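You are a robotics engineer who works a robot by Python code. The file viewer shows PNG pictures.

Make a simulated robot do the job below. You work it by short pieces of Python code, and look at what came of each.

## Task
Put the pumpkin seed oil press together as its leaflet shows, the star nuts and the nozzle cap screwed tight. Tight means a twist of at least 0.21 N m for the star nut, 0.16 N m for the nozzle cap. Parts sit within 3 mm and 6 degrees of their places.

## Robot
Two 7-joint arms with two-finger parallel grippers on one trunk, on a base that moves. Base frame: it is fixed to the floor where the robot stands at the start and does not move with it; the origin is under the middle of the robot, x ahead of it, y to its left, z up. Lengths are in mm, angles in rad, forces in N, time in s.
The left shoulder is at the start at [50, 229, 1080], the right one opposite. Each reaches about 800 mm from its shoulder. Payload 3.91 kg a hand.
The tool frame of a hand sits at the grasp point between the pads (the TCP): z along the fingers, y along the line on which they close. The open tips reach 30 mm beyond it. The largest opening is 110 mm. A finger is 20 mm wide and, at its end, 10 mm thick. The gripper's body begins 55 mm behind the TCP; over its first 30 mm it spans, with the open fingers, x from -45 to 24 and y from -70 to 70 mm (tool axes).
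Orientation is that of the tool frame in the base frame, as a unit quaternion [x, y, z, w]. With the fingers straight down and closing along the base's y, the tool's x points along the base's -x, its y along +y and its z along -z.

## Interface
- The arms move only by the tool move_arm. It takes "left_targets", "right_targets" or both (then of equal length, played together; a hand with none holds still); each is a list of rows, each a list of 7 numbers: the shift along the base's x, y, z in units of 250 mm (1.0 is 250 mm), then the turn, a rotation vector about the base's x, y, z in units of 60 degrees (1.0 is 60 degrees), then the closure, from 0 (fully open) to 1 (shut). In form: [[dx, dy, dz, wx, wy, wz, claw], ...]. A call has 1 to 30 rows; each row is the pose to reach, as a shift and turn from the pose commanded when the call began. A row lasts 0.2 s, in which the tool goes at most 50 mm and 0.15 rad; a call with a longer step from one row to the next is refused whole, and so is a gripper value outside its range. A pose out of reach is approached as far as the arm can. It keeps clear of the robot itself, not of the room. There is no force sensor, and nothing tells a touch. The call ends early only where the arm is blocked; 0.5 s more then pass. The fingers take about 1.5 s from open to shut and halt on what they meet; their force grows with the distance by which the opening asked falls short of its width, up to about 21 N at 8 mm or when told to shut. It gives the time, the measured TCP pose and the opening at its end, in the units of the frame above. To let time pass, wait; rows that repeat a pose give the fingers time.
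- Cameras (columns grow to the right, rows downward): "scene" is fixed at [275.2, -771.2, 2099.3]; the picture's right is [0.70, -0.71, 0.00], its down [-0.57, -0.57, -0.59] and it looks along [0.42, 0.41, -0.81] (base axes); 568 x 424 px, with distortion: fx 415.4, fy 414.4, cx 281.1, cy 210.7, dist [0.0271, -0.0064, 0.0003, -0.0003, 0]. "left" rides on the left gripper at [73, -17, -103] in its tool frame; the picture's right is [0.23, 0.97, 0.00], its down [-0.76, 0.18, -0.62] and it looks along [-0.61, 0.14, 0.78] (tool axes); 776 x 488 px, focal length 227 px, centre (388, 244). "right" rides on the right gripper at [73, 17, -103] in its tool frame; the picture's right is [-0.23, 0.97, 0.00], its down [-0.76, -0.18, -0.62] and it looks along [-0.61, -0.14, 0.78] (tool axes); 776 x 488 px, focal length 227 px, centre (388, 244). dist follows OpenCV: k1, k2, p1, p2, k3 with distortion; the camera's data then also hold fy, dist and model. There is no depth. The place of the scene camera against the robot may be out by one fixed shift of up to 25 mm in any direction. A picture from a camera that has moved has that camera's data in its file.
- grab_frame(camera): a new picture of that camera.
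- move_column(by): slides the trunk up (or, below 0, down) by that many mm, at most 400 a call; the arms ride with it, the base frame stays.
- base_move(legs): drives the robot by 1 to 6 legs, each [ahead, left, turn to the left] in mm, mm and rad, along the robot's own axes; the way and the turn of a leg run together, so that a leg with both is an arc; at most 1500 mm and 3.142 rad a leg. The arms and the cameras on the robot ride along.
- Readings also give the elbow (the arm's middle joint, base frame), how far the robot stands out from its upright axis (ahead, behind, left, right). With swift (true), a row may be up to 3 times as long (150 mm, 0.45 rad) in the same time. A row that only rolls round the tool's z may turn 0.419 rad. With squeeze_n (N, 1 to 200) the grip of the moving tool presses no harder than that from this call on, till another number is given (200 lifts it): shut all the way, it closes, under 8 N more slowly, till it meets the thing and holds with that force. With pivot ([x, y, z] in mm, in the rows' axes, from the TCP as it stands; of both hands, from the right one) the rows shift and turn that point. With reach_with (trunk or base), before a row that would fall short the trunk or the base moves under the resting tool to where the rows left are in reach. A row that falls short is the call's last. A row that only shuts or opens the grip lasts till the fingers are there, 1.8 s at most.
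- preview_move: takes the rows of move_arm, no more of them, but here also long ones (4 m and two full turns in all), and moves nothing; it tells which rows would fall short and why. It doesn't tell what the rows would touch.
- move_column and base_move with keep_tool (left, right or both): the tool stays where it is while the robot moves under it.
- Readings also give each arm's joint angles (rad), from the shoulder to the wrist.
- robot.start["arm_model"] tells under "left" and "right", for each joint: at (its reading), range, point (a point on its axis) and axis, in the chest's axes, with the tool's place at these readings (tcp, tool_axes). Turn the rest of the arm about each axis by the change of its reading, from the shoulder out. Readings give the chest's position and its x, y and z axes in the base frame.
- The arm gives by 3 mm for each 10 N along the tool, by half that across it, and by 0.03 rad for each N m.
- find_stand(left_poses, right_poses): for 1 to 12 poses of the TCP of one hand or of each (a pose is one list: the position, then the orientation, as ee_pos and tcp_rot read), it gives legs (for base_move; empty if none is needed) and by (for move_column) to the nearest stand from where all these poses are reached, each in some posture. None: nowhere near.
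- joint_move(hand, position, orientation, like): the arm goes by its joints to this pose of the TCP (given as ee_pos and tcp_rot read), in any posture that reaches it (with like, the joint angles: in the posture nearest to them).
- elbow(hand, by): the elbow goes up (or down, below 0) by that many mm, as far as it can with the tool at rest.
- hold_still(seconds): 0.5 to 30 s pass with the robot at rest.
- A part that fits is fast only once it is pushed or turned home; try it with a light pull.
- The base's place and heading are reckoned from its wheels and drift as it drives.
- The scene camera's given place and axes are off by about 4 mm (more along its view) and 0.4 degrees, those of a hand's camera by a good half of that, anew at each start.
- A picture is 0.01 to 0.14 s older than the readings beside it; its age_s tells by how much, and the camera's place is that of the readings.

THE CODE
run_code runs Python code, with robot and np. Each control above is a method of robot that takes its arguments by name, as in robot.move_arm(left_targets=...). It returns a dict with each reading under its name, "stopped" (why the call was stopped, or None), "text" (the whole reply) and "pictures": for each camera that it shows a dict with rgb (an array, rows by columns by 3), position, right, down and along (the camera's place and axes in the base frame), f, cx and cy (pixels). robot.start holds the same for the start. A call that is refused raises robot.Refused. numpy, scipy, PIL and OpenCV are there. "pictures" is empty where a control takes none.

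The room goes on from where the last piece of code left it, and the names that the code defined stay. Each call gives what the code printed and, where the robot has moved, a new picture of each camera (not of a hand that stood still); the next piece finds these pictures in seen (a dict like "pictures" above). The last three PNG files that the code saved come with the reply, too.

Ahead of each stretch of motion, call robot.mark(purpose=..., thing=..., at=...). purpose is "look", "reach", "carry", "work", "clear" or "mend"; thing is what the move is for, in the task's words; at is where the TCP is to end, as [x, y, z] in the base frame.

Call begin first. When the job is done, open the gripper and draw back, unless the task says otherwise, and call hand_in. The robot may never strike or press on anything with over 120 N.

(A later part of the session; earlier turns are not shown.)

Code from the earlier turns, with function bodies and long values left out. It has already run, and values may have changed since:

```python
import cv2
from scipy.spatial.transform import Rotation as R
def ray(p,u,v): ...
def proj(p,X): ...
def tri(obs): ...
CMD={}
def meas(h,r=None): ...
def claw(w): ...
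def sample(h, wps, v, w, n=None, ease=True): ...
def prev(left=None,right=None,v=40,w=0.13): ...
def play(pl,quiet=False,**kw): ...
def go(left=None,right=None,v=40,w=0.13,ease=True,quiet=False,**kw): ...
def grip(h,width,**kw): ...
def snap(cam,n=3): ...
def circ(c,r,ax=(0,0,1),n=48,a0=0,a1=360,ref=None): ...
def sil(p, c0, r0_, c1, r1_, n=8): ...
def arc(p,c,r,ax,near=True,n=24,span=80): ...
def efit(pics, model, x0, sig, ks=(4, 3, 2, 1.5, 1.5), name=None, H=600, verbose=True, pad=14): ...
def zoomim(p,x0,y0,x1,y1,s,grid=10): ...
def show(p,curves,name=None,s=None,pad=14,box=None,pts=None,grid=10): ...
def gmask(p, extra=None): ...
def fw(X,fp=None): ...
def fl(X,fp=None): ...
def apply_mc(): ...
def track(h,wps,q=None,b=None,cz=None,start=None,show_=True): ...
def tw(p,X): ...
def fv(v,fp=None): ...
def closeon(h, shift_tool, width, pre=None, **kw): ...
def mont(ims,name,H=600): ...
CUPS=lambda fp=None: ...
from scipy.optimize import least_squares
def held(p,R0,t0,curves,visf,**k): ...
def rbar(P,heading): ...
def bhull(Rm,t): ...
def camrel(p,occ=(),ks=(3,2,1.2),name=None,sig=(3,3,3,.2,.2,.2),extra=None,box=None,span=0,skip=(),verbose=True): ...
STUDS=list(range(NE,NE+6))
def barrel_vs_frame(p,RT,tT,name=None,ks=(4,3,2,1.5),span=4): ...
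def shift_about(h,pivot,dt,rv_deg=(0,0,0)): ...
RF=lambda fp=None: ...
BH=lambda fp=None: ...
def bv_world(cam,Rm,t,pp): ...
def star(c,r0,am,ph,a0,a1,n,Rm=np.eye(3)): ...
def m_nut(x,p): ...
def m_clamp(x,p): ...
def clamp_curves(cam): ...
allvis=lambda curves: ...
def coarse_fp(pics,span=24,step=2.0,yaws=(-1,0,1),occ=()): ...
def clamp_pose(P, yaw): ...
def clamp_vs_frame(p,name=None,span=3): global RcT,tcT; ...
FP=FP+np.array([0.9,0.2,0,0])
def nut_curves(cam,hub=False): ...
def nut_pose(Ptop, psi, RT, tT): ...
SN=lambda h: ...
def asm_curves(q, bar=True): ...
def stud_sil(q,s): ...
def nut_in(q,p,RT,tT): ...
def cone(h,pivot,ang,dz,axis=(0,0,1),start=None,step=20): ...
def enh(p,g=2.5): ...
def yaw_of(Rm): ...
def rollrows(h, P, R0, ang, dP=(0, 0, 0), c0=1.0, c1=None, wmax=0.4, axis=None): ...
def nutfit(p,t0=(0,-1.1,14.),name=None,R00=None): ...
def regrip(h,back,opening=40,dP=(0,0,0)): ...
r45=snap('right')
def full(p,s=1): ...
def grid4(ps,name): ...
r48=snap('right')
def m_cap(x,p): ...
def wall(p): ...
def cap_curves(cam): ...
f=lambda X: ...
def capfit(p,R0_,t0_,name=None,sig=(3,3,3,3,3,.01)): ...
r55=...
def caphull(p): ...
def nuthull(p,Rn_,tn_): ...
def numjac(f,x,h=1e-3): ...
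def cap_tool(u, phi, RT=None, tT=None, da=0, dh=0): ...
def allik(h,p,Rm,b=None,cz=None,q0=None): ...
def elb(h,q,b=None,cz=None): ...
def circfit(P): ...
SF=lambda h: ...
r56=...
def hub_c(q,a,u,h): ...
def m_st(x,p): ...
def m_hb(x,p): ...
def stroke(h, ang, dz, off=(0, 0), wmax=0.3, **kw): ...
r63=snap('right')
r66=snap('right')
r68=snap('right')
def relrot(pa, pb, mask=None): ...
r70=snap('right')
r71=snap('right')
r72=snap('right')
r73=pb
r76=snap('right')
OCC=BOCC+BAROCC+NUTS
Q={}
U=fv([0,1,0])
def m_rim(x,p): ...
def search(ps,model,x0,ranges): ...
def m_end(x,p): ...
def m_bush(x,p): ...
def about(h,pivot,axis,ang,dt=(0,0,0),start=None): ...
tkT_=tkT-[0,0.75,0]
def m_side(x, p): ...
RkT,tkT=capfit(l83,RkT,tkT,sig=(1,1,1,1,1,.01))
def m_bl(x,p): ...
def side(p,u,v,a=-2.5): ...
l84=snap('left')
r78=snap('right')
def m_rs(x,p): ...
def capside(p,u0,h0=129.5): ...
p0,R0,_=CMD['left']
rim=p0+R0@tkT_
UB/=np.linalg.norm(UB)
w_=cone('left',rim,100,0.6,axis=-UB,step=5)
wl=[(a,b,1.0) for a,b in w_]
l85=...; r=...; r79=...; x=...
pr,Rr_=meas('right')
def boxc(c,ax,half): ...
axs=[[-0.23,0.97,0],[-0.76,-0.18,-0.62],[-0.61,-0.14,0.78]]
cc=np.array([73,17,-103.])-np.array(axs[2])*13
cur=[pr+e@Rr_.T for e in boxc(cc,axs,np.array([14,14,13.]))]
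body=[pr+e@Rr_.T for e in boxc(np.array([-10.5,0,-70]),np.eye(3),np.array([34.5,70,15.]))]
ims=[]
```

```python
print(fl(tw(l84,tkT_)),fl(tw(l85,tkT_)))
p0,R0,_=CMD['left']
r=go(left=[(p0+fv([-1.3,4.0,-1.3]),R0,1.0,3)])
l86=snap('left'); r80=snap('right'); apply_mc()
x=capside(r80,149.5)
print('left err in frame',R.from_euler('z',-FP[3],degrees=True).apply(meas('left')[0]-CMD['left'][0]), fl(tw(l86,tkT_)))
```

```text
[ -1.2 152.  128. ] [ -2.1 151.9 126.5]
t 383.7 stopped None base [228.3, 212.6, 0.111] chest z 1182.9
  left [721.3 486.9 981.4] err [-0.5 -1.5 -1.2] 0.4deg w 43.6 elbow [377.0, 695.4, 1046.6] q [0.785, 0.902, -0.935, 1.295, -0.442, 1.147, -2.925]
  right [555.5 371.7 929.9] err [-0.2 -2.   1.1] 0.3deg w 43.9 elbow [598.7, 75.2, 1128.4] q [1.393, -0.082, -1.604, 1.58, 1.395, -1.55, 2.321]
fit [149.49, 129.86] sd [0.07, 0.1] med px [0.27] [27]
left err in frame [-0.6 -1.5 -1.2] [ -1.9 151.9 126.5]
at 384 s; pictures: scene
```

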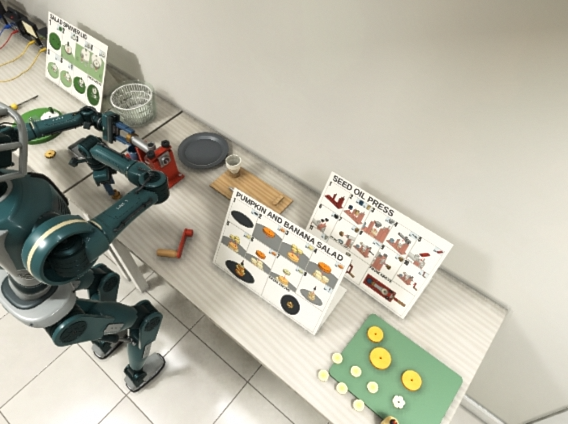

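```python
def cap_up(u,phi,a=-1.5,h=127.6):
    ph=np.radians(phi); z=-UB; x=fv([-np.sin(ph),0,np.cos(ph)]); x=x-z*(x@z); x/=np.linalg.norm(x)
    return fw([a,u,h]),np.array([x,np.cross(z,x),z]).T
track('left',[cap_up(173.4,a) for a in (65,0,-80,-160,-240,-255,-265)])
```

```text
left [726.7 474.8 980.9] [0.86, 0.79, -0.97, 1.1, -0.42, 1.37, -2.88] err 0.0 elbow [ 410.6  672.3 1040.7]
left [726.7 474.8 980.9] [0.97, 0.83, -1.19, 1.1, -0.26, 1.34, -1.83] err 0.0 elbow [ 416.   680.7 1062.2]
left [726.7 474.8 980.9] [1.11, 0.85, -1.47, 1.1, -0.07, 1.32, -0.54] err 0.0 elbow [ 424.9  686.2 1088.1]
left [726.7 474.8 980.9] [1.26, 0.85, -1.75, 1.1, 0.12, 1.32, 0.75] err 0.0 elbow [ 435.8  686.7 1113.3]
left [726.7 474.8 980.9] [1.41, 0.81, -2.03, 1.1, 0.31, 1.35, 2.04] err 0.0 elbow [ 449.   682.2 1137.8]
left [726.7 474.8 980.9] [1.43, 0.81, -2.08, 1.1, 0.35, 1.35, 2.29] err 0.0 elbow [ 451.7  680.7 1142.3]
left [726.7 474.8 980.9] [1.45, 0.8, -2.11, 1.1, 0.37, 1.36, 2.45] err 0.0 elbow [ 453.6  679.6 1145.3]
at 384 s; pictures: none, as the robot has not moved
```

```python
grip('left',58); c=claw(58)
P,Rs=cap_up(173.4,60)
pts=sample('left',[(P,Rs,c)],6,0.09,ease=False)
pts+=rollrows('left',P,Rs,-325,c0=c,wmax=0.36)
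r=play({'left':pts})
l87=snap('left'); r81=snap('right'); apply_mc()
RkU=np.array([[1,0,0],[0,-1,0],[0,0,-1.]])
def capfit2(p,t0,name=None):
    def vf(cam,Rm,t,q): return [np.abs((c@Rm.T+t)[:,1]-0.75)<17.5 for c in cap_curves(cam)]
    Rm,t=held(p,RkU,np.array(t0,float),cap_curves,vf,sig=(3,3,3,1.5,1.5,.01),ks=(4,3,2,1.2),name=name,H=600)
    print('cap rim centre in tool',t,'axis',np.round(Rm[:,2],3).tolist()); return Rm,t
Rk2,tk2=capfit2(l87,(0,0.75,21.5),'a.png')
x=capside(r81,149.5)
```

```text
t 384.5 stopped None base [228.2, 212.7, 0.111] chest z 1182.9
  left [720.7 488.1 981.8] err [-1.1 -0.3 -0.8] 0.3deg w 58.5 elbow [376.4, 697.7, 1048.4] q [0.785, 0.906, -0.934, 1.293, -0.445, 1.148, -2.93]
  right [555.3 372.  929.8] err [-0.4 -1.7  1. ] 0.4deg w 43.9 elbow [598.7, 75.2, 1128.4] q [1.393, -0.082, -1.604, 1.58, 1.395, -1.55, 2.321]
t 389.2 stopped None base [228.2, 212.7, 0.111] chest z 1177.2
  left [726.9 474.3 980.7] err [ 0.2 -0.5 -0.2] 0.2deg w 58.5 elbow [455.5, 682.1, 1147.4] q [1.477, 0.791, -2.142, 1.11, 0.393, 1.358, 2.445]
  right [555.3 371.9 929.6] err [-0.4 -1.8  0.8] 0.4deg w 43.9 elbow [599.5, 72.1, 1123.3] q [1.401, -0.082, -1.593, 1.583, 1.403, -1.559, 2.325]
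pfit d [-0.38, -0.58, -0.31, 0.15, 0.7, -0.0] sd [0.19, 0.18, 0.47, 0.38, 0.33, 0.01] med 0.13 n 55
cap rim centre in tool [-0.4  1.3 21.8] axis [0.012, 0.003, -1.0]
fit [149.49, 129.78] sd [0.07, 0.08] med px [0.28] [28]
at 389 s; pictures: scene, left, a.png
```

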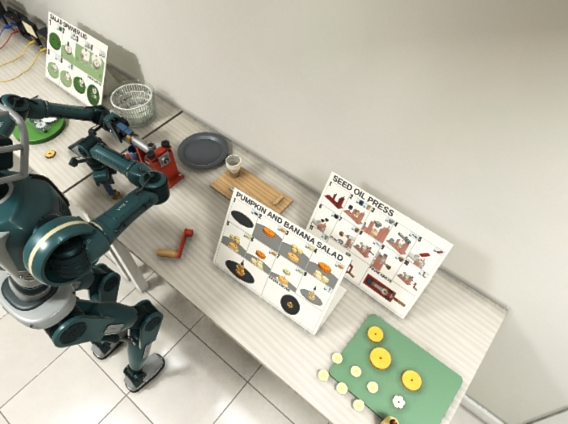

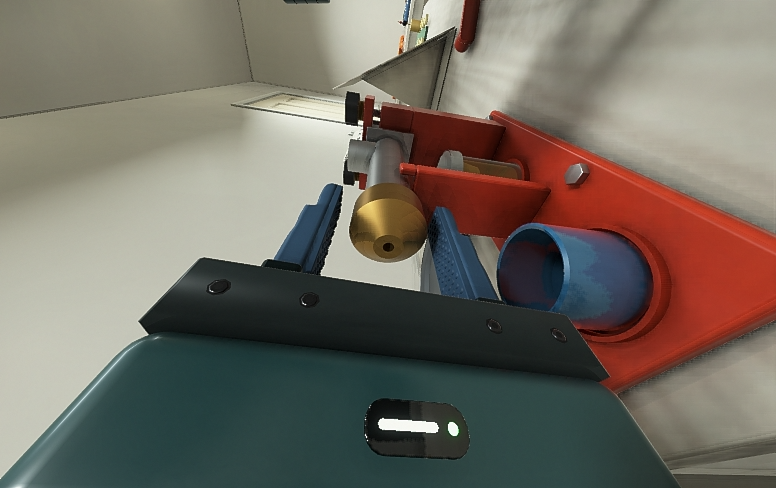

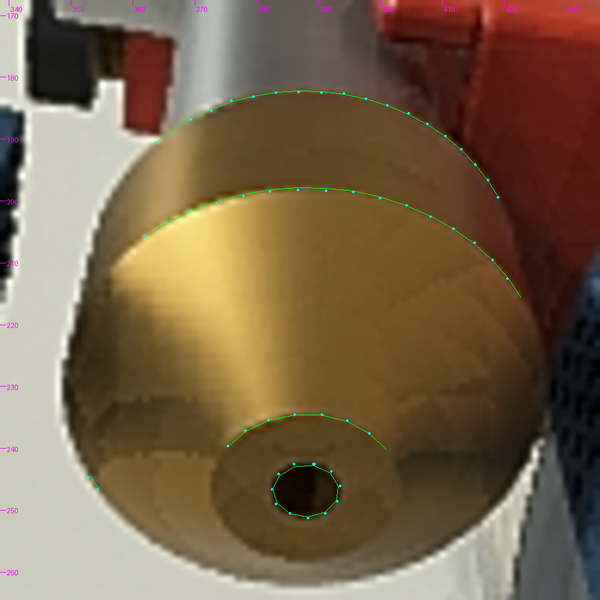

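```python
closeon('left',[-0.2,0.5,0],0)
r=stroke('left',165,1.37,wmax=0.26)
r82=snap('right'); apply_mc(); x1=capside(r82,148.2)
if 149.49-x1[0]>1.1:
    r=stroke('left',165,1.37,wmax=0.26)
    r83=snap('right'); l88=snap('left'); apply_mc(); x2=capside(r83,146.8)
    show(enh(r83,1.3),m_rs(x2,r83),'a.png',box=(630,310,776,450),s=6)
```

```text
t 390.4 stopped None base [228.2, 212.7, 0.111] chest z 1177.2
  left [726.2 475.2 979.6] err [-0.7  0.3 -0.8] 0.2deg w 42.7 elbow [454.1, 681.0, 1142.4] q [1.477, 0.792, -2.14, 1.115, 0.391, 1.354, 2.443]
  right [555.3 372.  929.5] err [-0.4 -1.7  0.7] 0.4deg w 43.9 elbow [599.5, 72.1, 1123.3] q [1.401, -0.082, -1.593, 1.583, 1.403, -1.559, 2.325]
t 393.6 stopped None base [228.2, 212.7, 0.111] chest z 1176.9
  left [727.7 472.5 979.9] err [ 0.6 -1.  -0.5] 0.4deg w 42.2 elbow [424.5, 689.7, 1090.6] q [1.157, 0.85, -1.527, 1.119, -0.031, 1.302, -0.206]
  right [555.6 371.8 929.3] err [-0.1 -1.9  0.5] 0.3deg w 43.9 elbow [599.8, 72.2, 1125.2] q [1.403, -0.082, -1.592, 1.583, 1.405, -1.56, 2.325]
fit [147.96, 128.69] sd [0.07, 0.12] med px [0.18] [23]
t 396.5 stopped None base [228.2, 212.7, 0.113] chest z 1175.8
  left [726.9 470.7 980.3] err [-0.3 -1.4 -0.1] 0.5deg w 42.2 elbow [409.9, 676.8, 1037.4] q [0.873, 0.789, -0.99, 1.126, -0.41, 1.346, -2.876]
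  right [555.1 371.5 929.4] err [-0.6 -2.2  0.6] 0.4deg w 43.9 elbow [599.8, 72.2, 1125.2] q [1.403, -0.082, -1.593, 1.585, 1.405, -1.56, 2.325]
fit [145.3, 131.37] sd [0.07, 0.12] med px [0.3] [25]
at 396 s; pictures: scene, left, a.png
```

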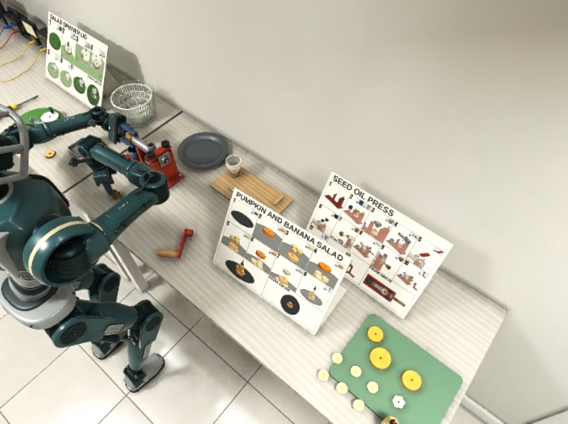

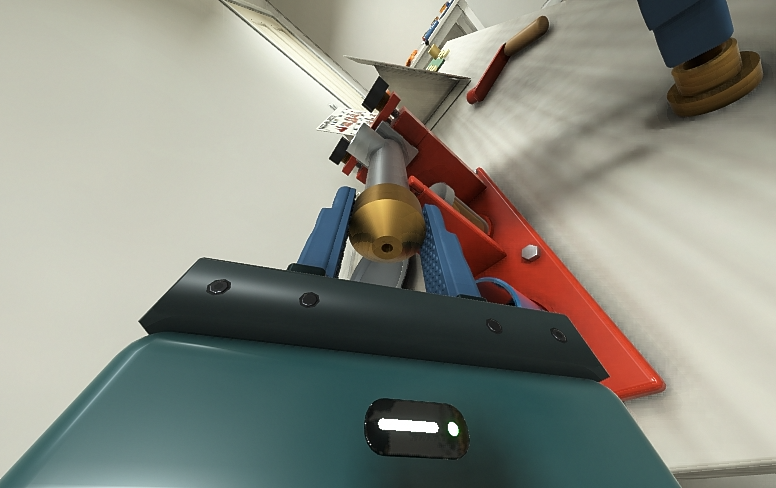

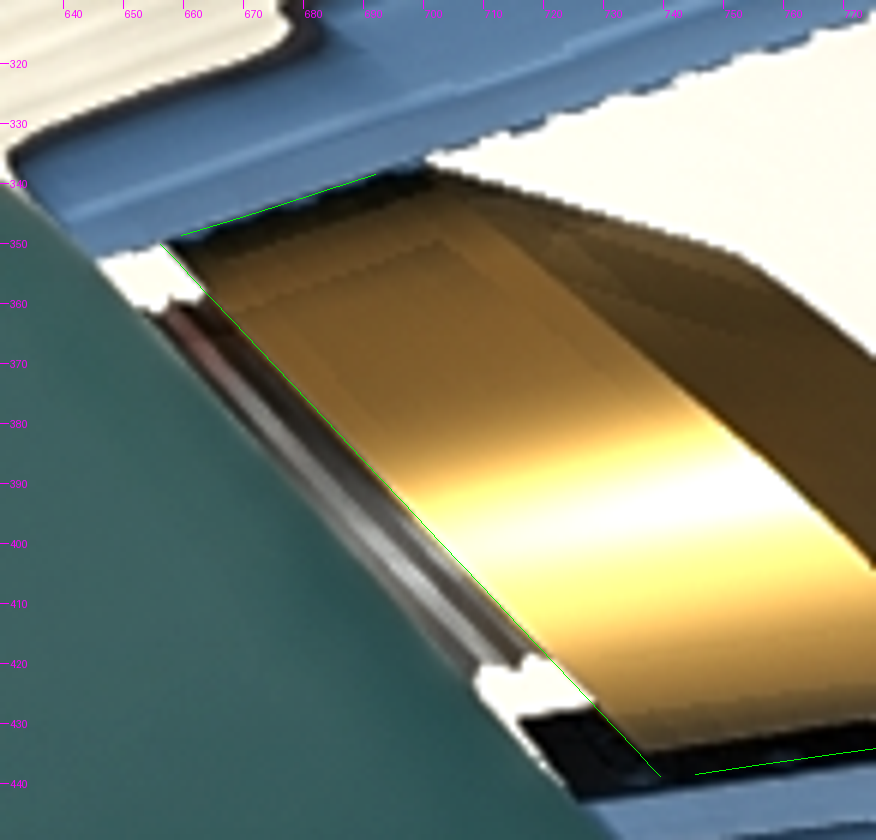

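```python
def capu(p,u0):
    q=dict(p)
    for k in ('position','right','down','along'): q[k]=r81[k]
    m=lambda x,pp:[arc(pp,fw([-2.5,x[0],129.7]),22,U,near=True,n=30,span=60)]
    x=search([q],m,[u0],[np.arange(-2,2.1,.25)]); x=efit([q],m,x,[2],ks=(1.5,1.2),verbose=False); return round(float(x[0]),2)
print([capu(p,u) for p,u in ((r78,150.3),(r79,149.5),(r80,149.5),(r81,149.5),(r82,148.1),(r83,146.7))])
mont([zoomim(enh(p,1.3),640,335,750,440,5.5) for p in (r81,r82,r83)],'a.png',570)
```

```text
[149.75, 149.11, 149.77, 149.44, 148.07, 146.42]
at 396 s; pictures: a.png
```

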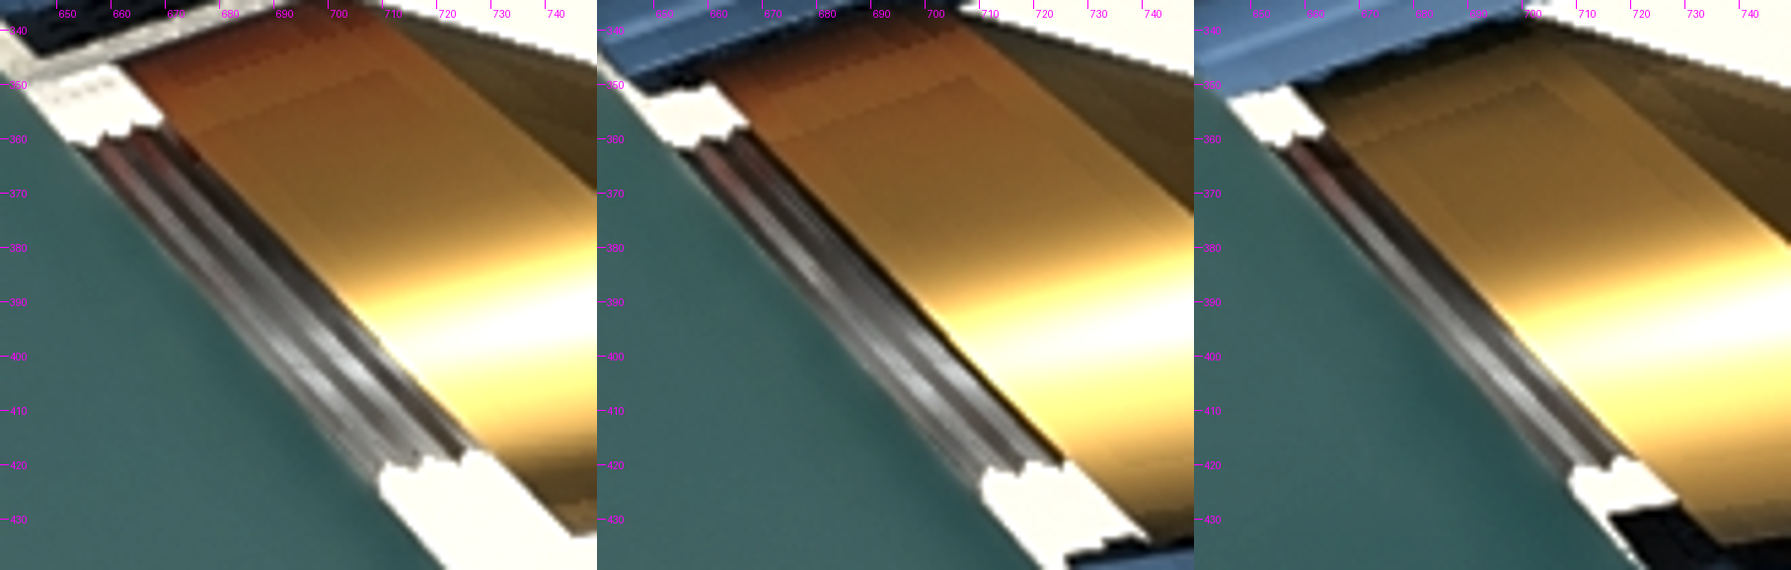

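```python
regrip('left',330,opening=57,dP=UB*2.0)
r84=snap('right'); apply_mc(); u0=capu(r84,146.4); print(u0)
r=stroke('left',165,1.4,wmax=0.26)
r85=snap('right'); apply_mc(); u1=capu(r85,u0-1.2); print(u1)
if u0-u1>1.1:
    r=stroke('left',165,1.4,wmax=0.24)
    r86=snap('right'); l89=snap('left'); apply_mc(); u2=capu(r86,u1-1.2); print(u2)
    mont([zoomim(enh(p,1.3),640,335,750,440,5.5) for p in (r84,r85,r86)],'a.png',570)
else: mont([zoomim(enh(p,1.3),640,335,750,440,5.5) for p in (r84,r85)],'a.png',570)
```

```text
t 397.0 stopped None base [228.3, 212.7, 0.111] chest z 1175.9
  left [728.3 471.4 979.9] err [ 1.1 -0.7 -0.5] 0.3deg w 57.3 elbow [408.0, 672.4, 1035.7] q [0.878, 0.789, -0.993, 1.122, -0.414, 1.346, -2.869]
  right [555.6 371.4 929.2] err [-0.1 -2.3  0.4] 0.4deg w 43.9 elbow [599.8, 72.2, 1125.2] q [1.403, -0.082, -1.593, 1.585, 1.405, -1.56, 2.325]
t 401.6 stopped None base [228.2, 212.7, 0.111] chest z 1177.4
  left [727.  472.5 979.4] err [-0.  -1.6 -1. ] 0.1deg w 42.5 elbow [454.0, 682.3, 1144.2] q [1.477, 0.791, -2.14, 1.117, 0.394, 1.347, 2.44]
  right [555.6 371.4 929.1] err [-0.1 -2.3  0.3] 0.4deg w 43.9 elbow [601.0, 74.4, 1125.3] q [1.401, -0.082, -1.593, 1.583, 1.403, -1.559, 2.325]
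146.5
t 404.6 stopped None base [228.2, 212.7, 0.111] chest z 1174.9
  left [726.5 472.2 980.6] err [-0.7 -0.5  0.2] 0.3deg w 42.5 elbow [427.5, 693.3, 1089.8] q [1.183, 0.855, -1.573, 1.129, 0.0, 1.295, -0.218]
  right [555.8 371.6 929.3] err [ 0.1 -2.1  0.5] 0.4deg w 43.9 elbow [601.2, 73.6, 1123.8] q [1.405, -0.082, -1.59, 1.585, 1.407, -1.562, 2.325]
145.36
t 407.7 stopped None base [228.2, 212.7, 0.111] chest z 1178.6
  left [727.2 470.2 980.1] err [-0.1 -1.1 -0.3] 0.5deg w 42.5 elbow [409.8, 674.6, 1036.1] q [0.86, 0.782, -0.974, 1.122, -0.422, 1.344, -2.875]
  right [555.9 371.5 929. ] err [ 0.2 -2.2  0.2] 0.4deg w 43.9 elbow [600.7, 73.0, 1128.3] q [1.398, -0.082, -1.597, 1.583, 1.4, -1.555, 2.325]
144.08
at 408 s; pictures: scene, a.png
```

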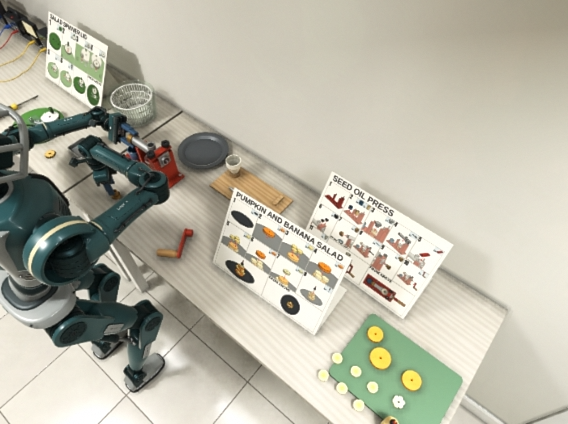

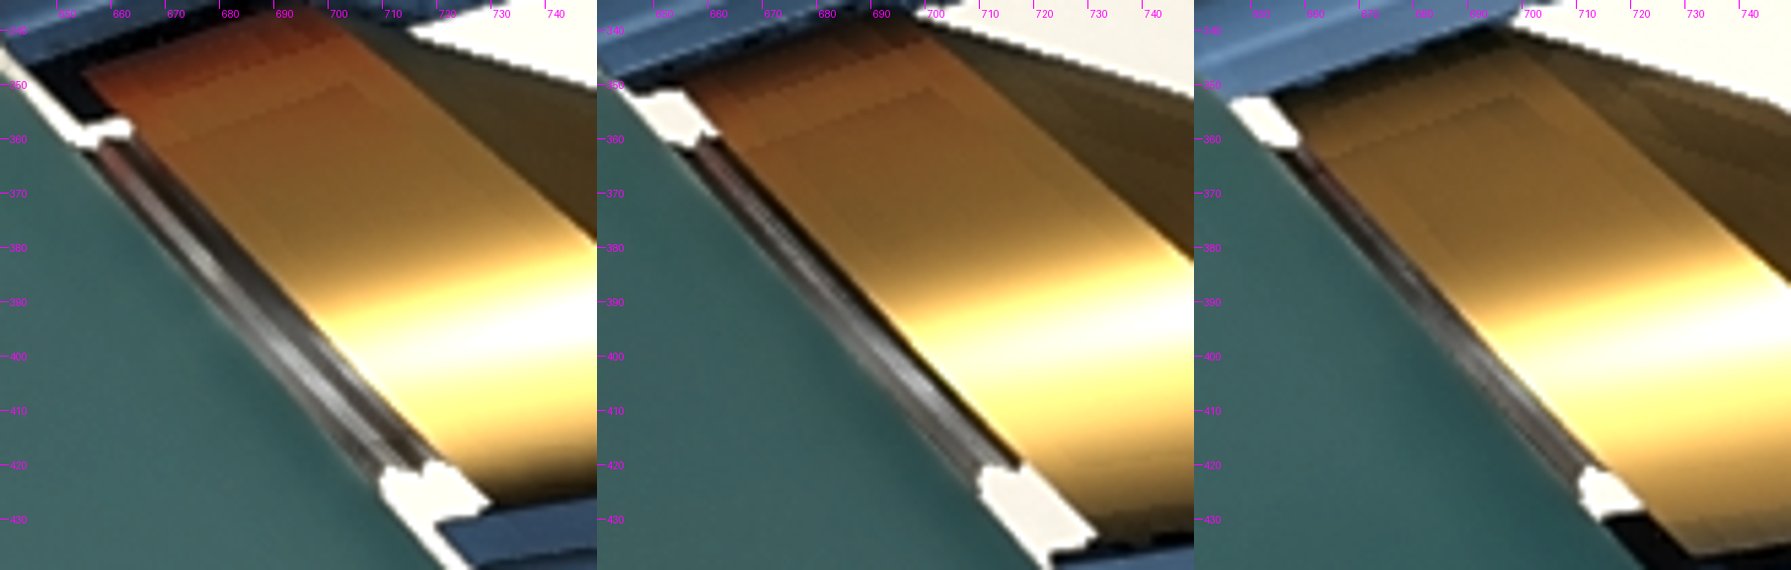

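```python
def capu(p,u0):
    q=dict(p)
    for k in ('position','right','down','along'): q[k]=r81[k]
    def m(x,pp):
        c=[arc(pp,fw([-2.5,x[0]+20,129.7]),22,U,near=True,n=30,span=50)]
        if u0>142: c.append(arc(pp,fw([-2.5,x[0],129.7]),22,U,near=True,n=30,span=60))
        return c
    x=search([q],m,[u0],[np.arange(-2,2.1,.25)]); x=efit([q],m,x,[2],ks=(1.5,1.2),verbose=False); return round(float(x[0]),2)
regrip('left',330,opening=57,dP=UB*2.0)
r87=snap('right'); apply_mc(); u0=capu(r87,144); print(u0)
r=stroke('left',165,1.4,wmax=0.24)
r88=snap('right'); apply_mc(); u1=capu(r88,u0-1.2); print(u1)
ps=[r87,r88]
if u0-u1>1.05:
    r=stroke('left',165,1.4,wmax=0.22)
    r89=snap('right'); l90=snap('left'); apply_mc(); u2=capu(r89,u1-1.2); print(u2); ps.append(r89)
mont([zoomim(enh(p,1.3),640,335,750,440,5.5) for p in ps],'a.png',570)
```

```text
t 408.2 stopped None base [228.2, 212.7, 0.113] chest z 1178.6
  left [727.  471.9 979.8] err [-0.3  0.6 -0.6] 0.3deg w 57.6 elbow [411.1, 671.9, 1039.1] q [0.867, 0.782, -0.977, 1.117, -0.428, 1.353, -2.869]
  right [555.6 371.8 929.1] err [-0.1 -1.9  0.3] 0.4deg w 43.9 elbow [600.7, 73.0, 1128.3] q [1.398, -0.082, -1.597, 1.583, 1.4, -1.555, 2.325]
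t 412.8 stopped None base [228.2, 212.7, 0.111] chest z 1175.2
  left [726.9 472.4 979.8] err [-0.2 -0.9 -0.6] 0.1deg w 42.7 elbow [450.8, 682.5, 1143.7] q [1.475, 0.796, -2.124, 1.124, 0.382, 1.342, 2.449]
  right [555.7 371.7 929.1] err [ 0.  -2.   0.3] 0.4deg w 43.9 elbow [602.0, 72.4, 1125.3] q [1.405, -0.082, -1.592, 1.585, 1.407, -1.562, 2.325]
143.95
t 416.0 stopped None base [228.2, 212.7, 0.111] chest z 1177.9
  left [727.  471.2 979.7] err [-0.3 -0.7 -0.7] 0.6deg w 42.7 elbow [425.2, 686.8, 1091.3] q [1.145, 0.848, -1.517, 1.121, -0.037, 1.295, -0.208]
  right [555.8 371.5 929.1] err [ 0.1 -2.2  0.3] 0.4deg w 43.9 elbow [600.8, 75.1, 1123.0] q [1.4, -0.082, -1.597, 1.583, 1.401, -1.557, 2.325]
142.81
t 419.3 stopped None base [228.2, 212.7, 0.111] chest z 1177.6
  left [727.5 470.2 980.2] err [ 0.1 -0.3 -0.2] 0.4deg w 43.8 elbow [408.5, 672.8, 1035.6] q [0.869, 0.78, -0.983, 1.115, -0.417, 1.349, -2.862]
  right [555.8 371.5 929. ] err [ 0.1 -2.2  0.2] 0.4deg w 43.9 elbow [600.8, 75.1, 1123.0] q [1.4, -0.082, -1.595, 1.583, 1.401, -1.557, 2.325]
141.7
at 419 s; pictures: scene, a.png
```

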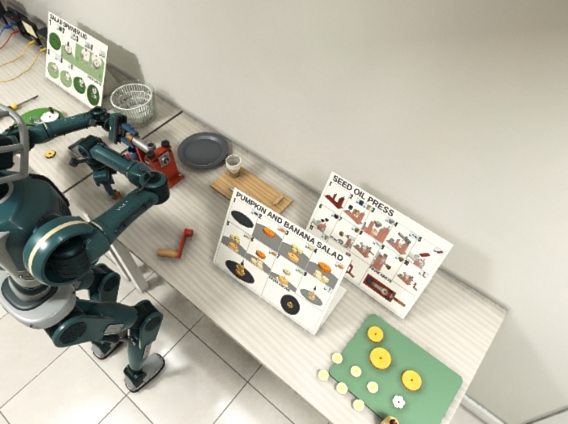

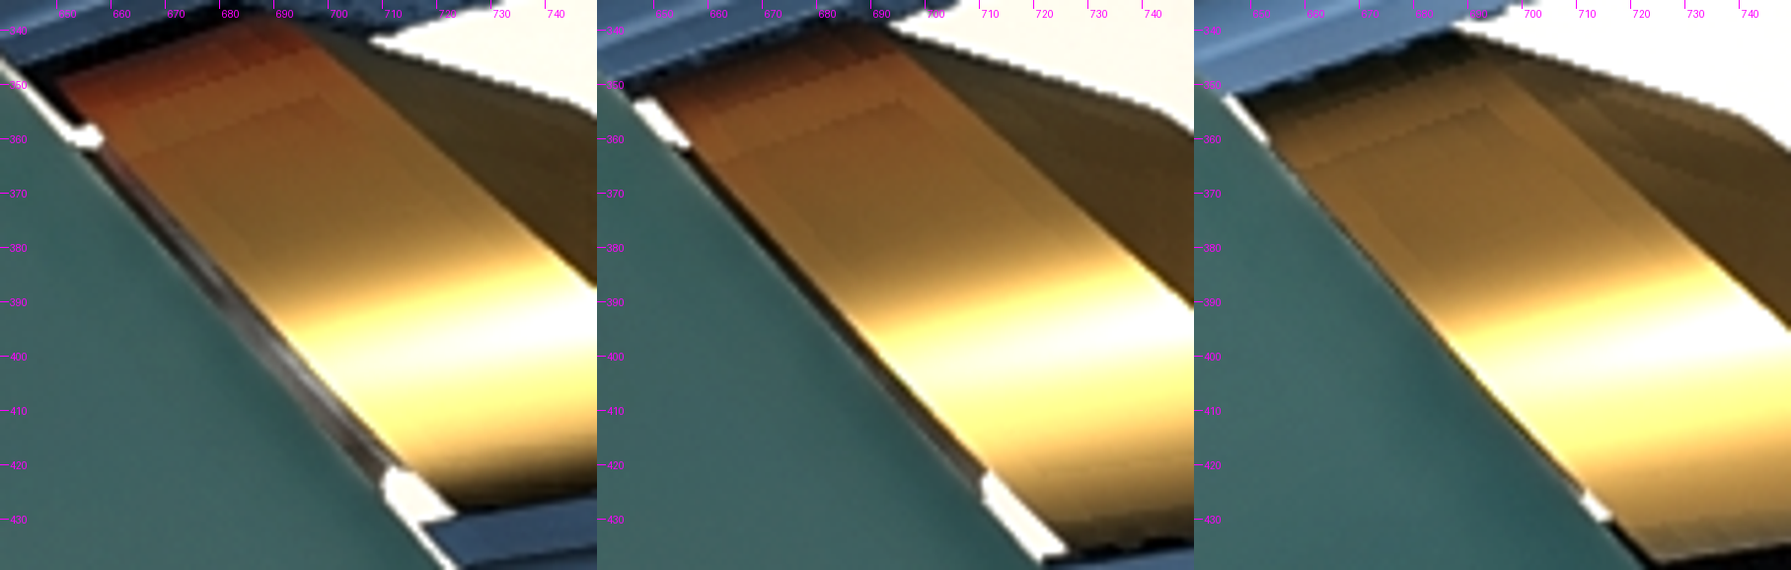

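```python
def relrot2(pa,pb):
    # small motion of a hand between two pictures; depth from the table, the wall or the press
    ga=cv2.cvtColor(np.clip(pa['rgb'],0,255).astype(np.uint8),cv2.COLOR_RGB2GRAY); gb=cv2.cvtColor(np.clip(pb['rgb'],0,255).astype(np.uint8),cv2.COLOR_RGB2GRAY)
    q=dict(pa); m=np.ones(ga.shape,bool)
    for w in (0,30,43,60): q['w']=w; gmask(q); m&=~q['mask']
    m[165:270,340:440]=False
    pts=cv2.goodFeaturesToTrack(ga,300,0.005,5,mask=m.astype(np.uint8)*255)
    p2,st,_=cv2.calcOpticalFlowPyrLK(ga,gb,pts,None,winSize=(13,13),maxLevel=2)
    A=pts[st[:,0]==1,0]; B=p2[st[:,0]==1,0]; X=[]
    for u,v in A:
        d=ray(pa,u,v); d=d[1] if isinstance(d,tuple) else d; d=d/np.linalg.norm(d); t=1200.
        if d[2]<0: t=min(t,(860-pa['position'][2])/d[2])
        # the press: nearest approach to its middle plane
        s=np.linspace(40,t,200); L=fl(pa['position']+s[:,None]*d); ins=(np.abs(L[:,0])<25)&(L[:,1]>-25)&(L[:,1]<150)&(L[:,2]<175)
        if ins.any(): t=s[np.argmax(ins)]
        X.append(pa['position']+t*d)
    X=np.array(X)
    def f(x):
        Rr=R.from_rotvec(np.radians(x[3:])).as_matrix(); Xn=(X-pa['tp']-x[:3])@Rr+pa['tp']
        return np.r_[(proj(pa,Xn)-B).ravel(),x[:3]*0.2]
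    s=least_squares(f,np.zeros(6),loss='soft_l1',f_scale=0.15)
    rv=pa['tR'].T@s.x[3:]
    print('hand moved',np.round(s.x[:3],2),'turned (deg, tool axes)',np.round(rv,2).tolist(),'n',len(X),'med %.2f'%np.median(np.abs(s.fun)),'twist %.2f N m'%(np.radians(rv[2])/0.03))
    return rv
grip('left',57)
l91=snap('left'); r90=snap('right'); apply_mc()
relrot2(l90,l91); print(capu(r90,141.7))
mont([zoomim(enh(l90,1.3),335,100,445,270,5),zoomim(enh(l91,1.3),335,100,445,270,5)],'a.png',800)
```

```text
t 419.9 stopped None base [228.2, 212.7, 0.113] chest z 1177.5
  left [726.3 471.5 979.6] err [-1.1  1.  -0.8] 0.1deg w 56.8 elbow [412.7, 674.1, 1034.7] q [0.869, 0.785, -0.983, 1.122, -0.421, 1.346, -2.866]
  right [555.6 371.7 929.1] err [-0.1 -2.   0.3] 0.4deg w 43.9 elbow [600.8, 75.1, 1123.0] q [1.401, -0.082, -1.595, 1.583, 1.403, -1.559, 2.325]
hand moved [-0.6  1.  -0.1] turned (deg, tool axes) [-0.3, -0.16, 0.17] n 280 med 0.34 twist 0.10 N m
141.33
at 420 s; pictures: scene, left, a.png
```

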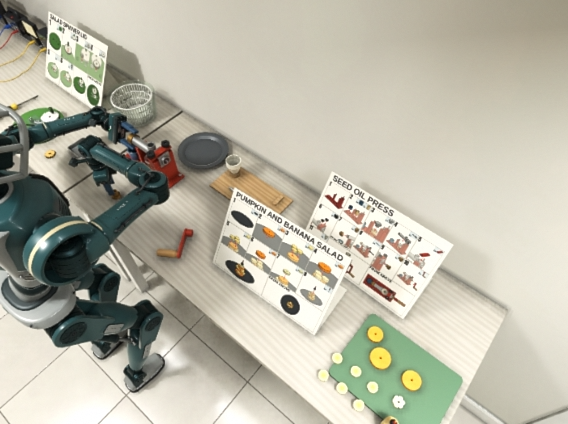

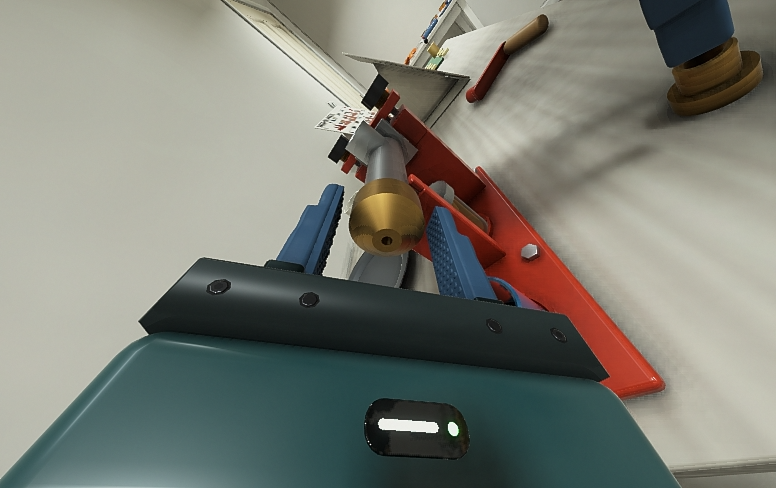

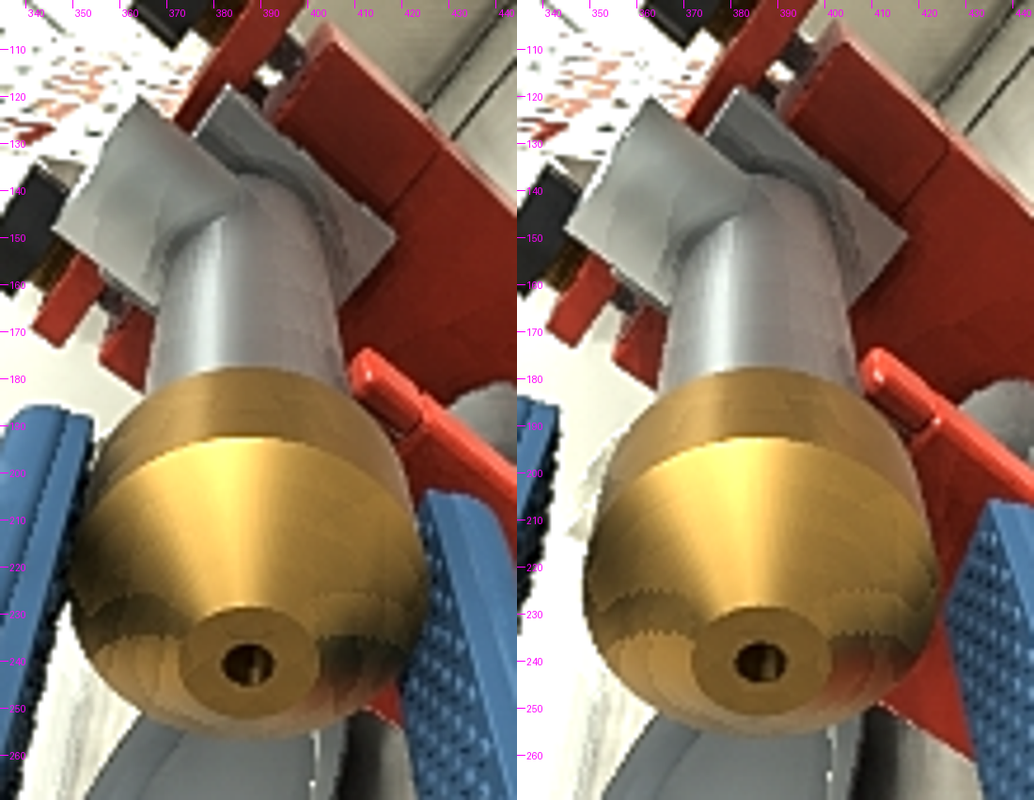

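```python
p0,R0,c=CMD['left']
pts=rollrows('left',p0,R0,-110,dP=fv([0.3,0.5,0]),c0=c); pts.append((pts[-1][0],pts[-1][1],1.0))
r=play({'left':pts})
r91=snap('right'); l92=snap('left'); apply_mc(); u0=capu(r91,141.5); print(u0)
r=stroke('left',105,0.2,wmax=0.16)
r92=snap('right'); l93=snap('left'); apply_mc(); u1=capu(r92,141.2); print(u1)
mont([zoomim(enh(p,1.3),640,335,750,440,5.5) for p in (r89,r91,r92)],'a.png',570)
```

```text
t 423.1 stopped None base [228.2, 212.7, 0.111] chest z 1177.1
  left [726.3 471.2 979.5] err [-1.4  0.1 -0.9] 0.1deg w 43.4 elbow [420.1, 688.7, 1074.3] q [1.066, 0.843, -1.367, 1.124, -0.145, 1.302, -1.098]
  right [555.9 371.8 929.1] err [ 0.2 -1.9  0.3] 0.4deg w 43.9 elbow [600.6, 72.0, 1126.5] q [1.401, -0.082, -1.593, 1.583, 1.403, -1.559, 2.325]
141.23
t 426.0 stopped None base [228.3, 212.7, 0.111] chest z 1178.0
  left [726.3 471.  980. ] err [-1.4  0.1 -0.4] 0.8deg w 43.9 elbow [409.8, 675.0, 1037.6] q [0.874, 0.789, -0.998, 1.126, -0.405, 1.34, -2.775]
  right [555.9 371.8 928.9] err [ 0.2 -1.9  0.1] 0.4deg w 43.9 elbow [598.4, 74.1, 1122.3] q [1.4, -0.082, -1.595, 1.583, 1.401, -1.557, 2.325]
141.36
at 426 s; pictures: scene, left, a.png
```

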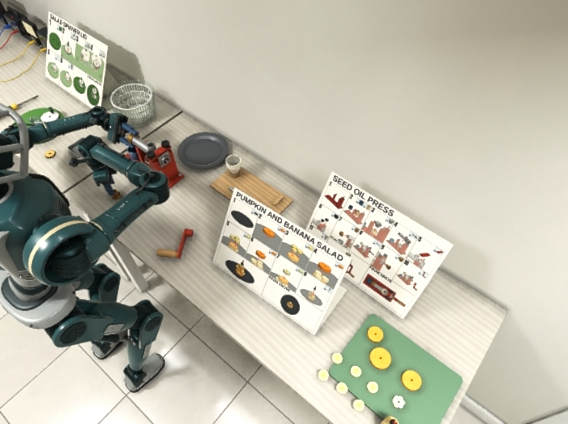

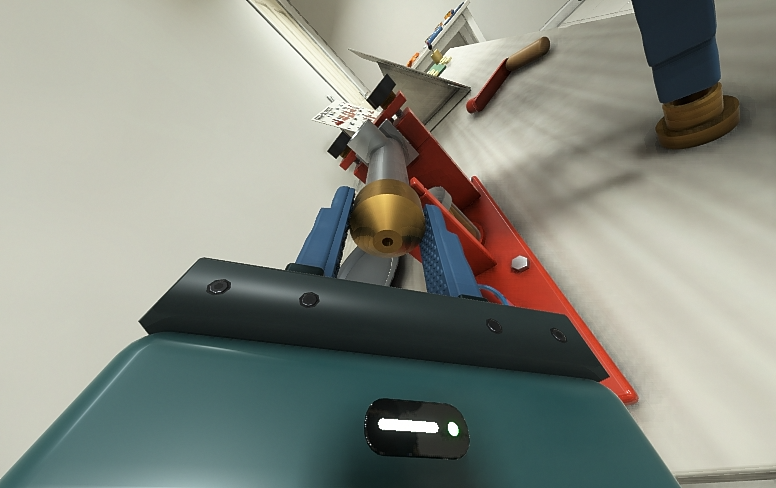

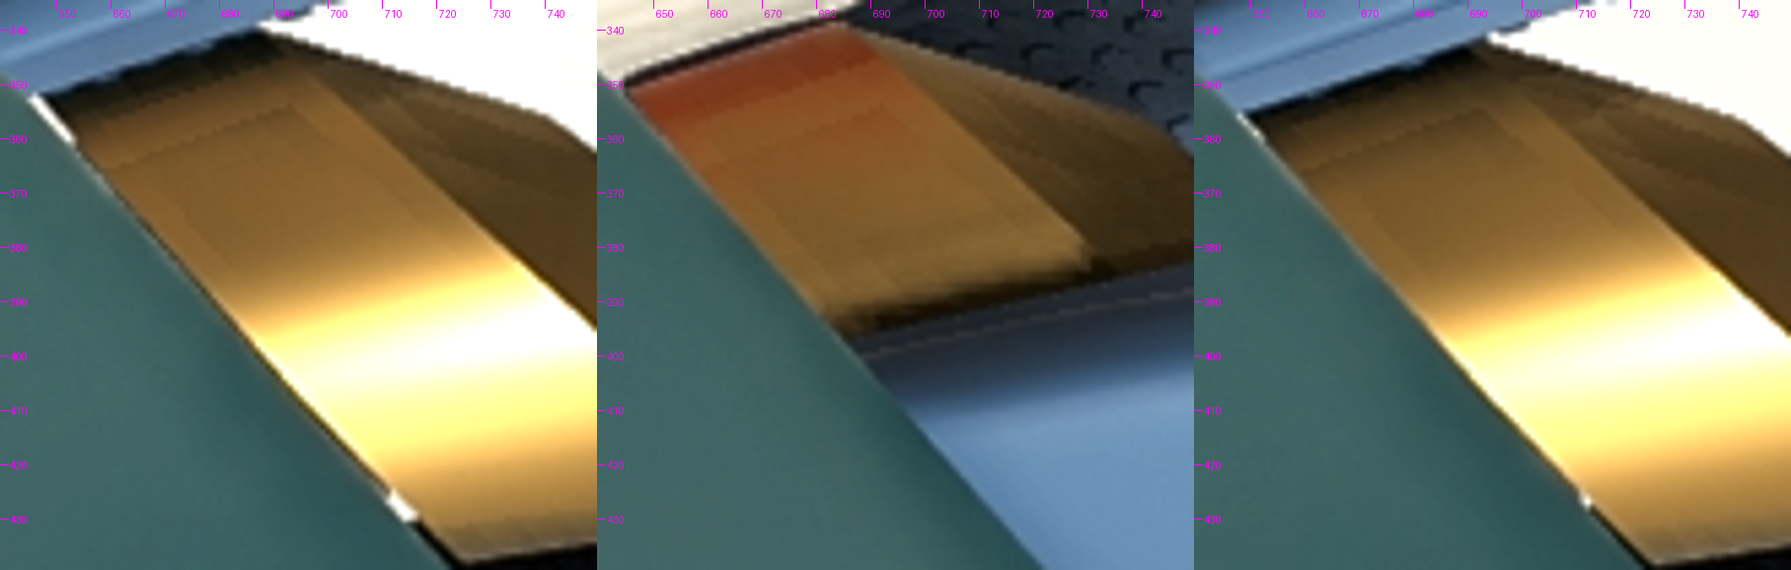

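```python
robot.mark(purpose='clear',thing='nozzle cap',at=[float(x) for x in CMD['left'][0]+UB*55])
grip('left',60)
l94=snap('left'); r93=snap('right'); apply_mc()
relrot2(l93,l94); print(capu(r93,141.3))
```

```text
t 427.4 stopped None base [228.2, 212.7, 0.111] chest z 1178.1
  left [726.4 471.1 980.1] err [-1.3  0.2 -0.3] 0.2deg w 59.5 elbow [410.5, 674.6, 1040.4] q [0.873, 0.787, -0.995, 1.122, -0.407, 1.342, -2.787]
  right [555.7 371.7 929.1] err [ 0.  -2.   0.3] 0.4deg w 43.9 elbow [598.4, 74.1, 1122.3] q [1.4, -0.082, -1.595, 1.583, 1.401, -1.557, 2.325]
hand moved [0.3 0.  0.3] turned (deg, tool axes) [-0.03, 0.02, 0.73] n 280 med 0.20 twist 0.43 N m
141.39
at 427 s; pictures: scene, left
```

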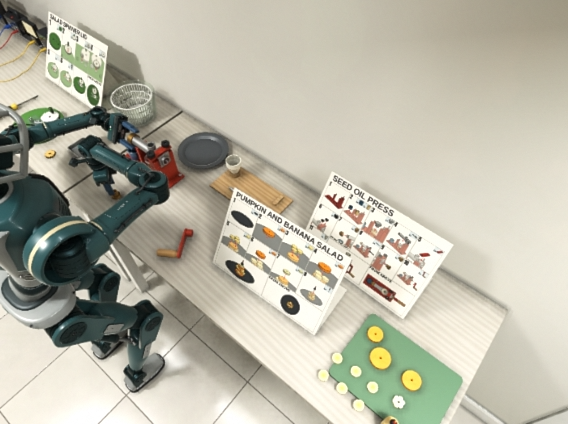

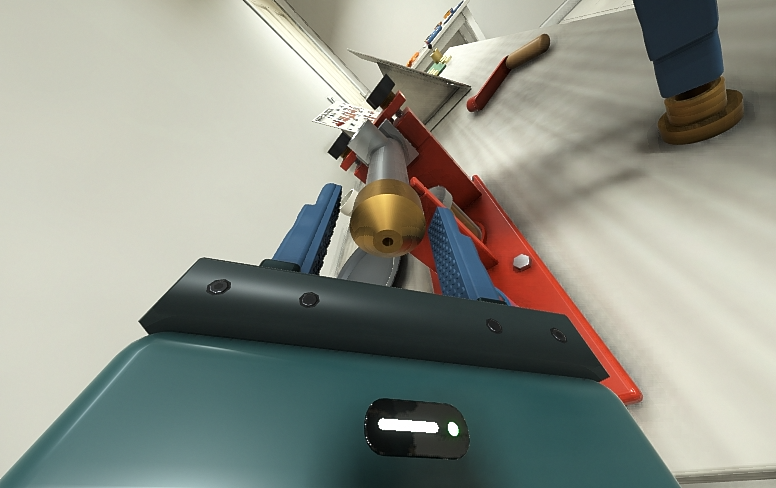

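```python
def crop(p,X,pad=14,s=None,g=1.2):
    uv=proj(p,np.array(X,float)); x0,y0=np.maximum(uv.min(0)-pad,0).astype(int); x1,y1=np.minimum(uv.max(0)+pad,[776,488]).astype(int)
    s=s or min(10,900/(x1-x0),900/(y1-y0)); return zoomim(enh(p,g),x0,y0,x1,y1,s)
AU=[[899.6,-119,882],[878,82,882]]
mont([crop(p,AU) for p in (r70,r63)],'a.png',750)
mont([crop(p,AU) for p in (r68,r55)],'b.png',480)
```

```text
at 427 s; pictures: a.png, b.png
```

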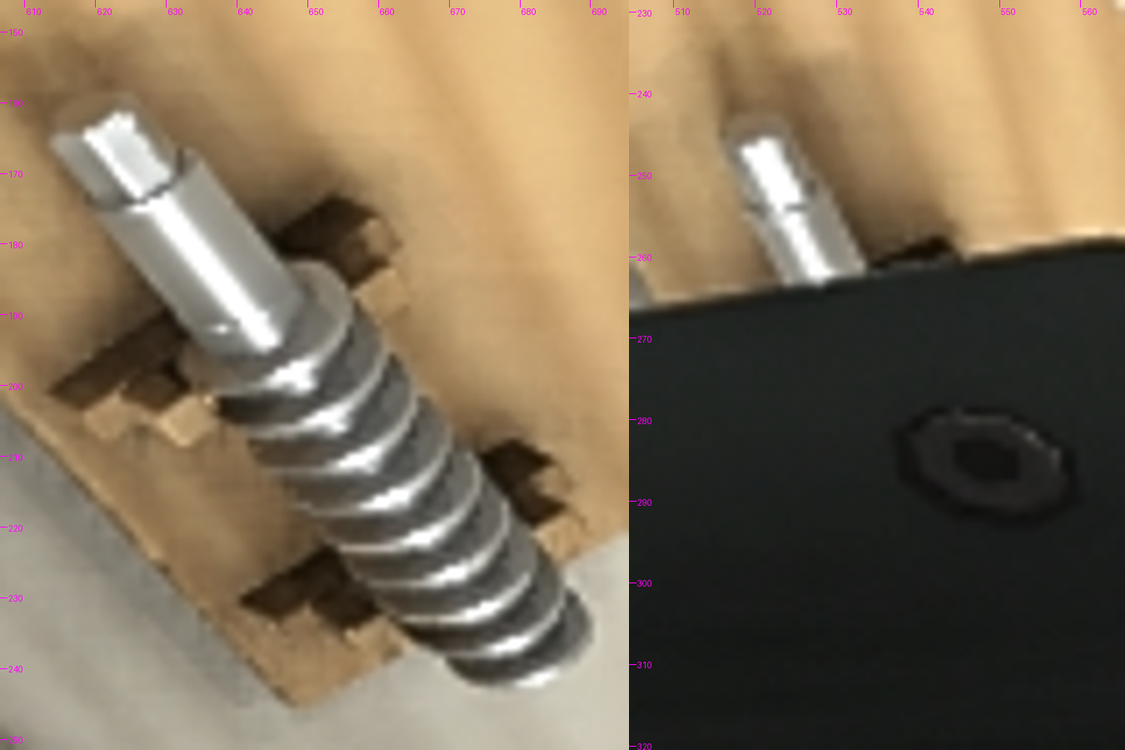

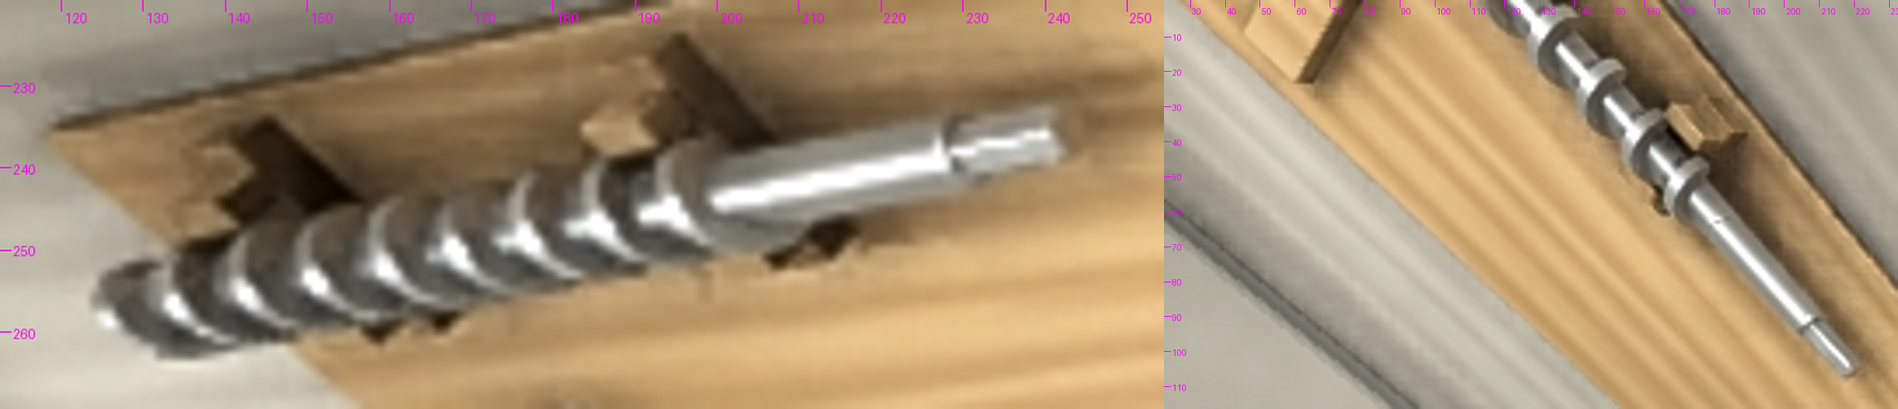

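```python
for n,p in dict(r55=r55,r56=r56,r66=r66,r72=r72,r71=r71).items():
    gmask(p,CUPS()); Q[n]=camrel(p,occ=OCC,span=2,skip=STUDS,verbose=False); Q[n].pop('mask',None)
CR=[[643,29,865],[563,-21,865],[518,39,865]]
mont([crop(p,CR,pad=22) for p in (r73,r76)],'a.png',560)
mont([crop(p,CR,pad=22) for p in (l87,l94,r45,r48)],'b.png',480)
print(tri([(Q['r70'],620,163.5),(Q['r68'],241.5,236.5),(Q['r55'],218.5,104.5)]))
print(tri([(Q['r70'],626.5,173),(Q['r68'],228.3,238),(Q['r55'],207,93)]))
```

```text
(array([877.4,  80.9, 882.9]), [0.5, 0.5, 0.1])
(array([877.2,  64.4, 886.3]), [0.6, 1.6, 1.1])
at 427 s; pictures: a.png, b.png
```

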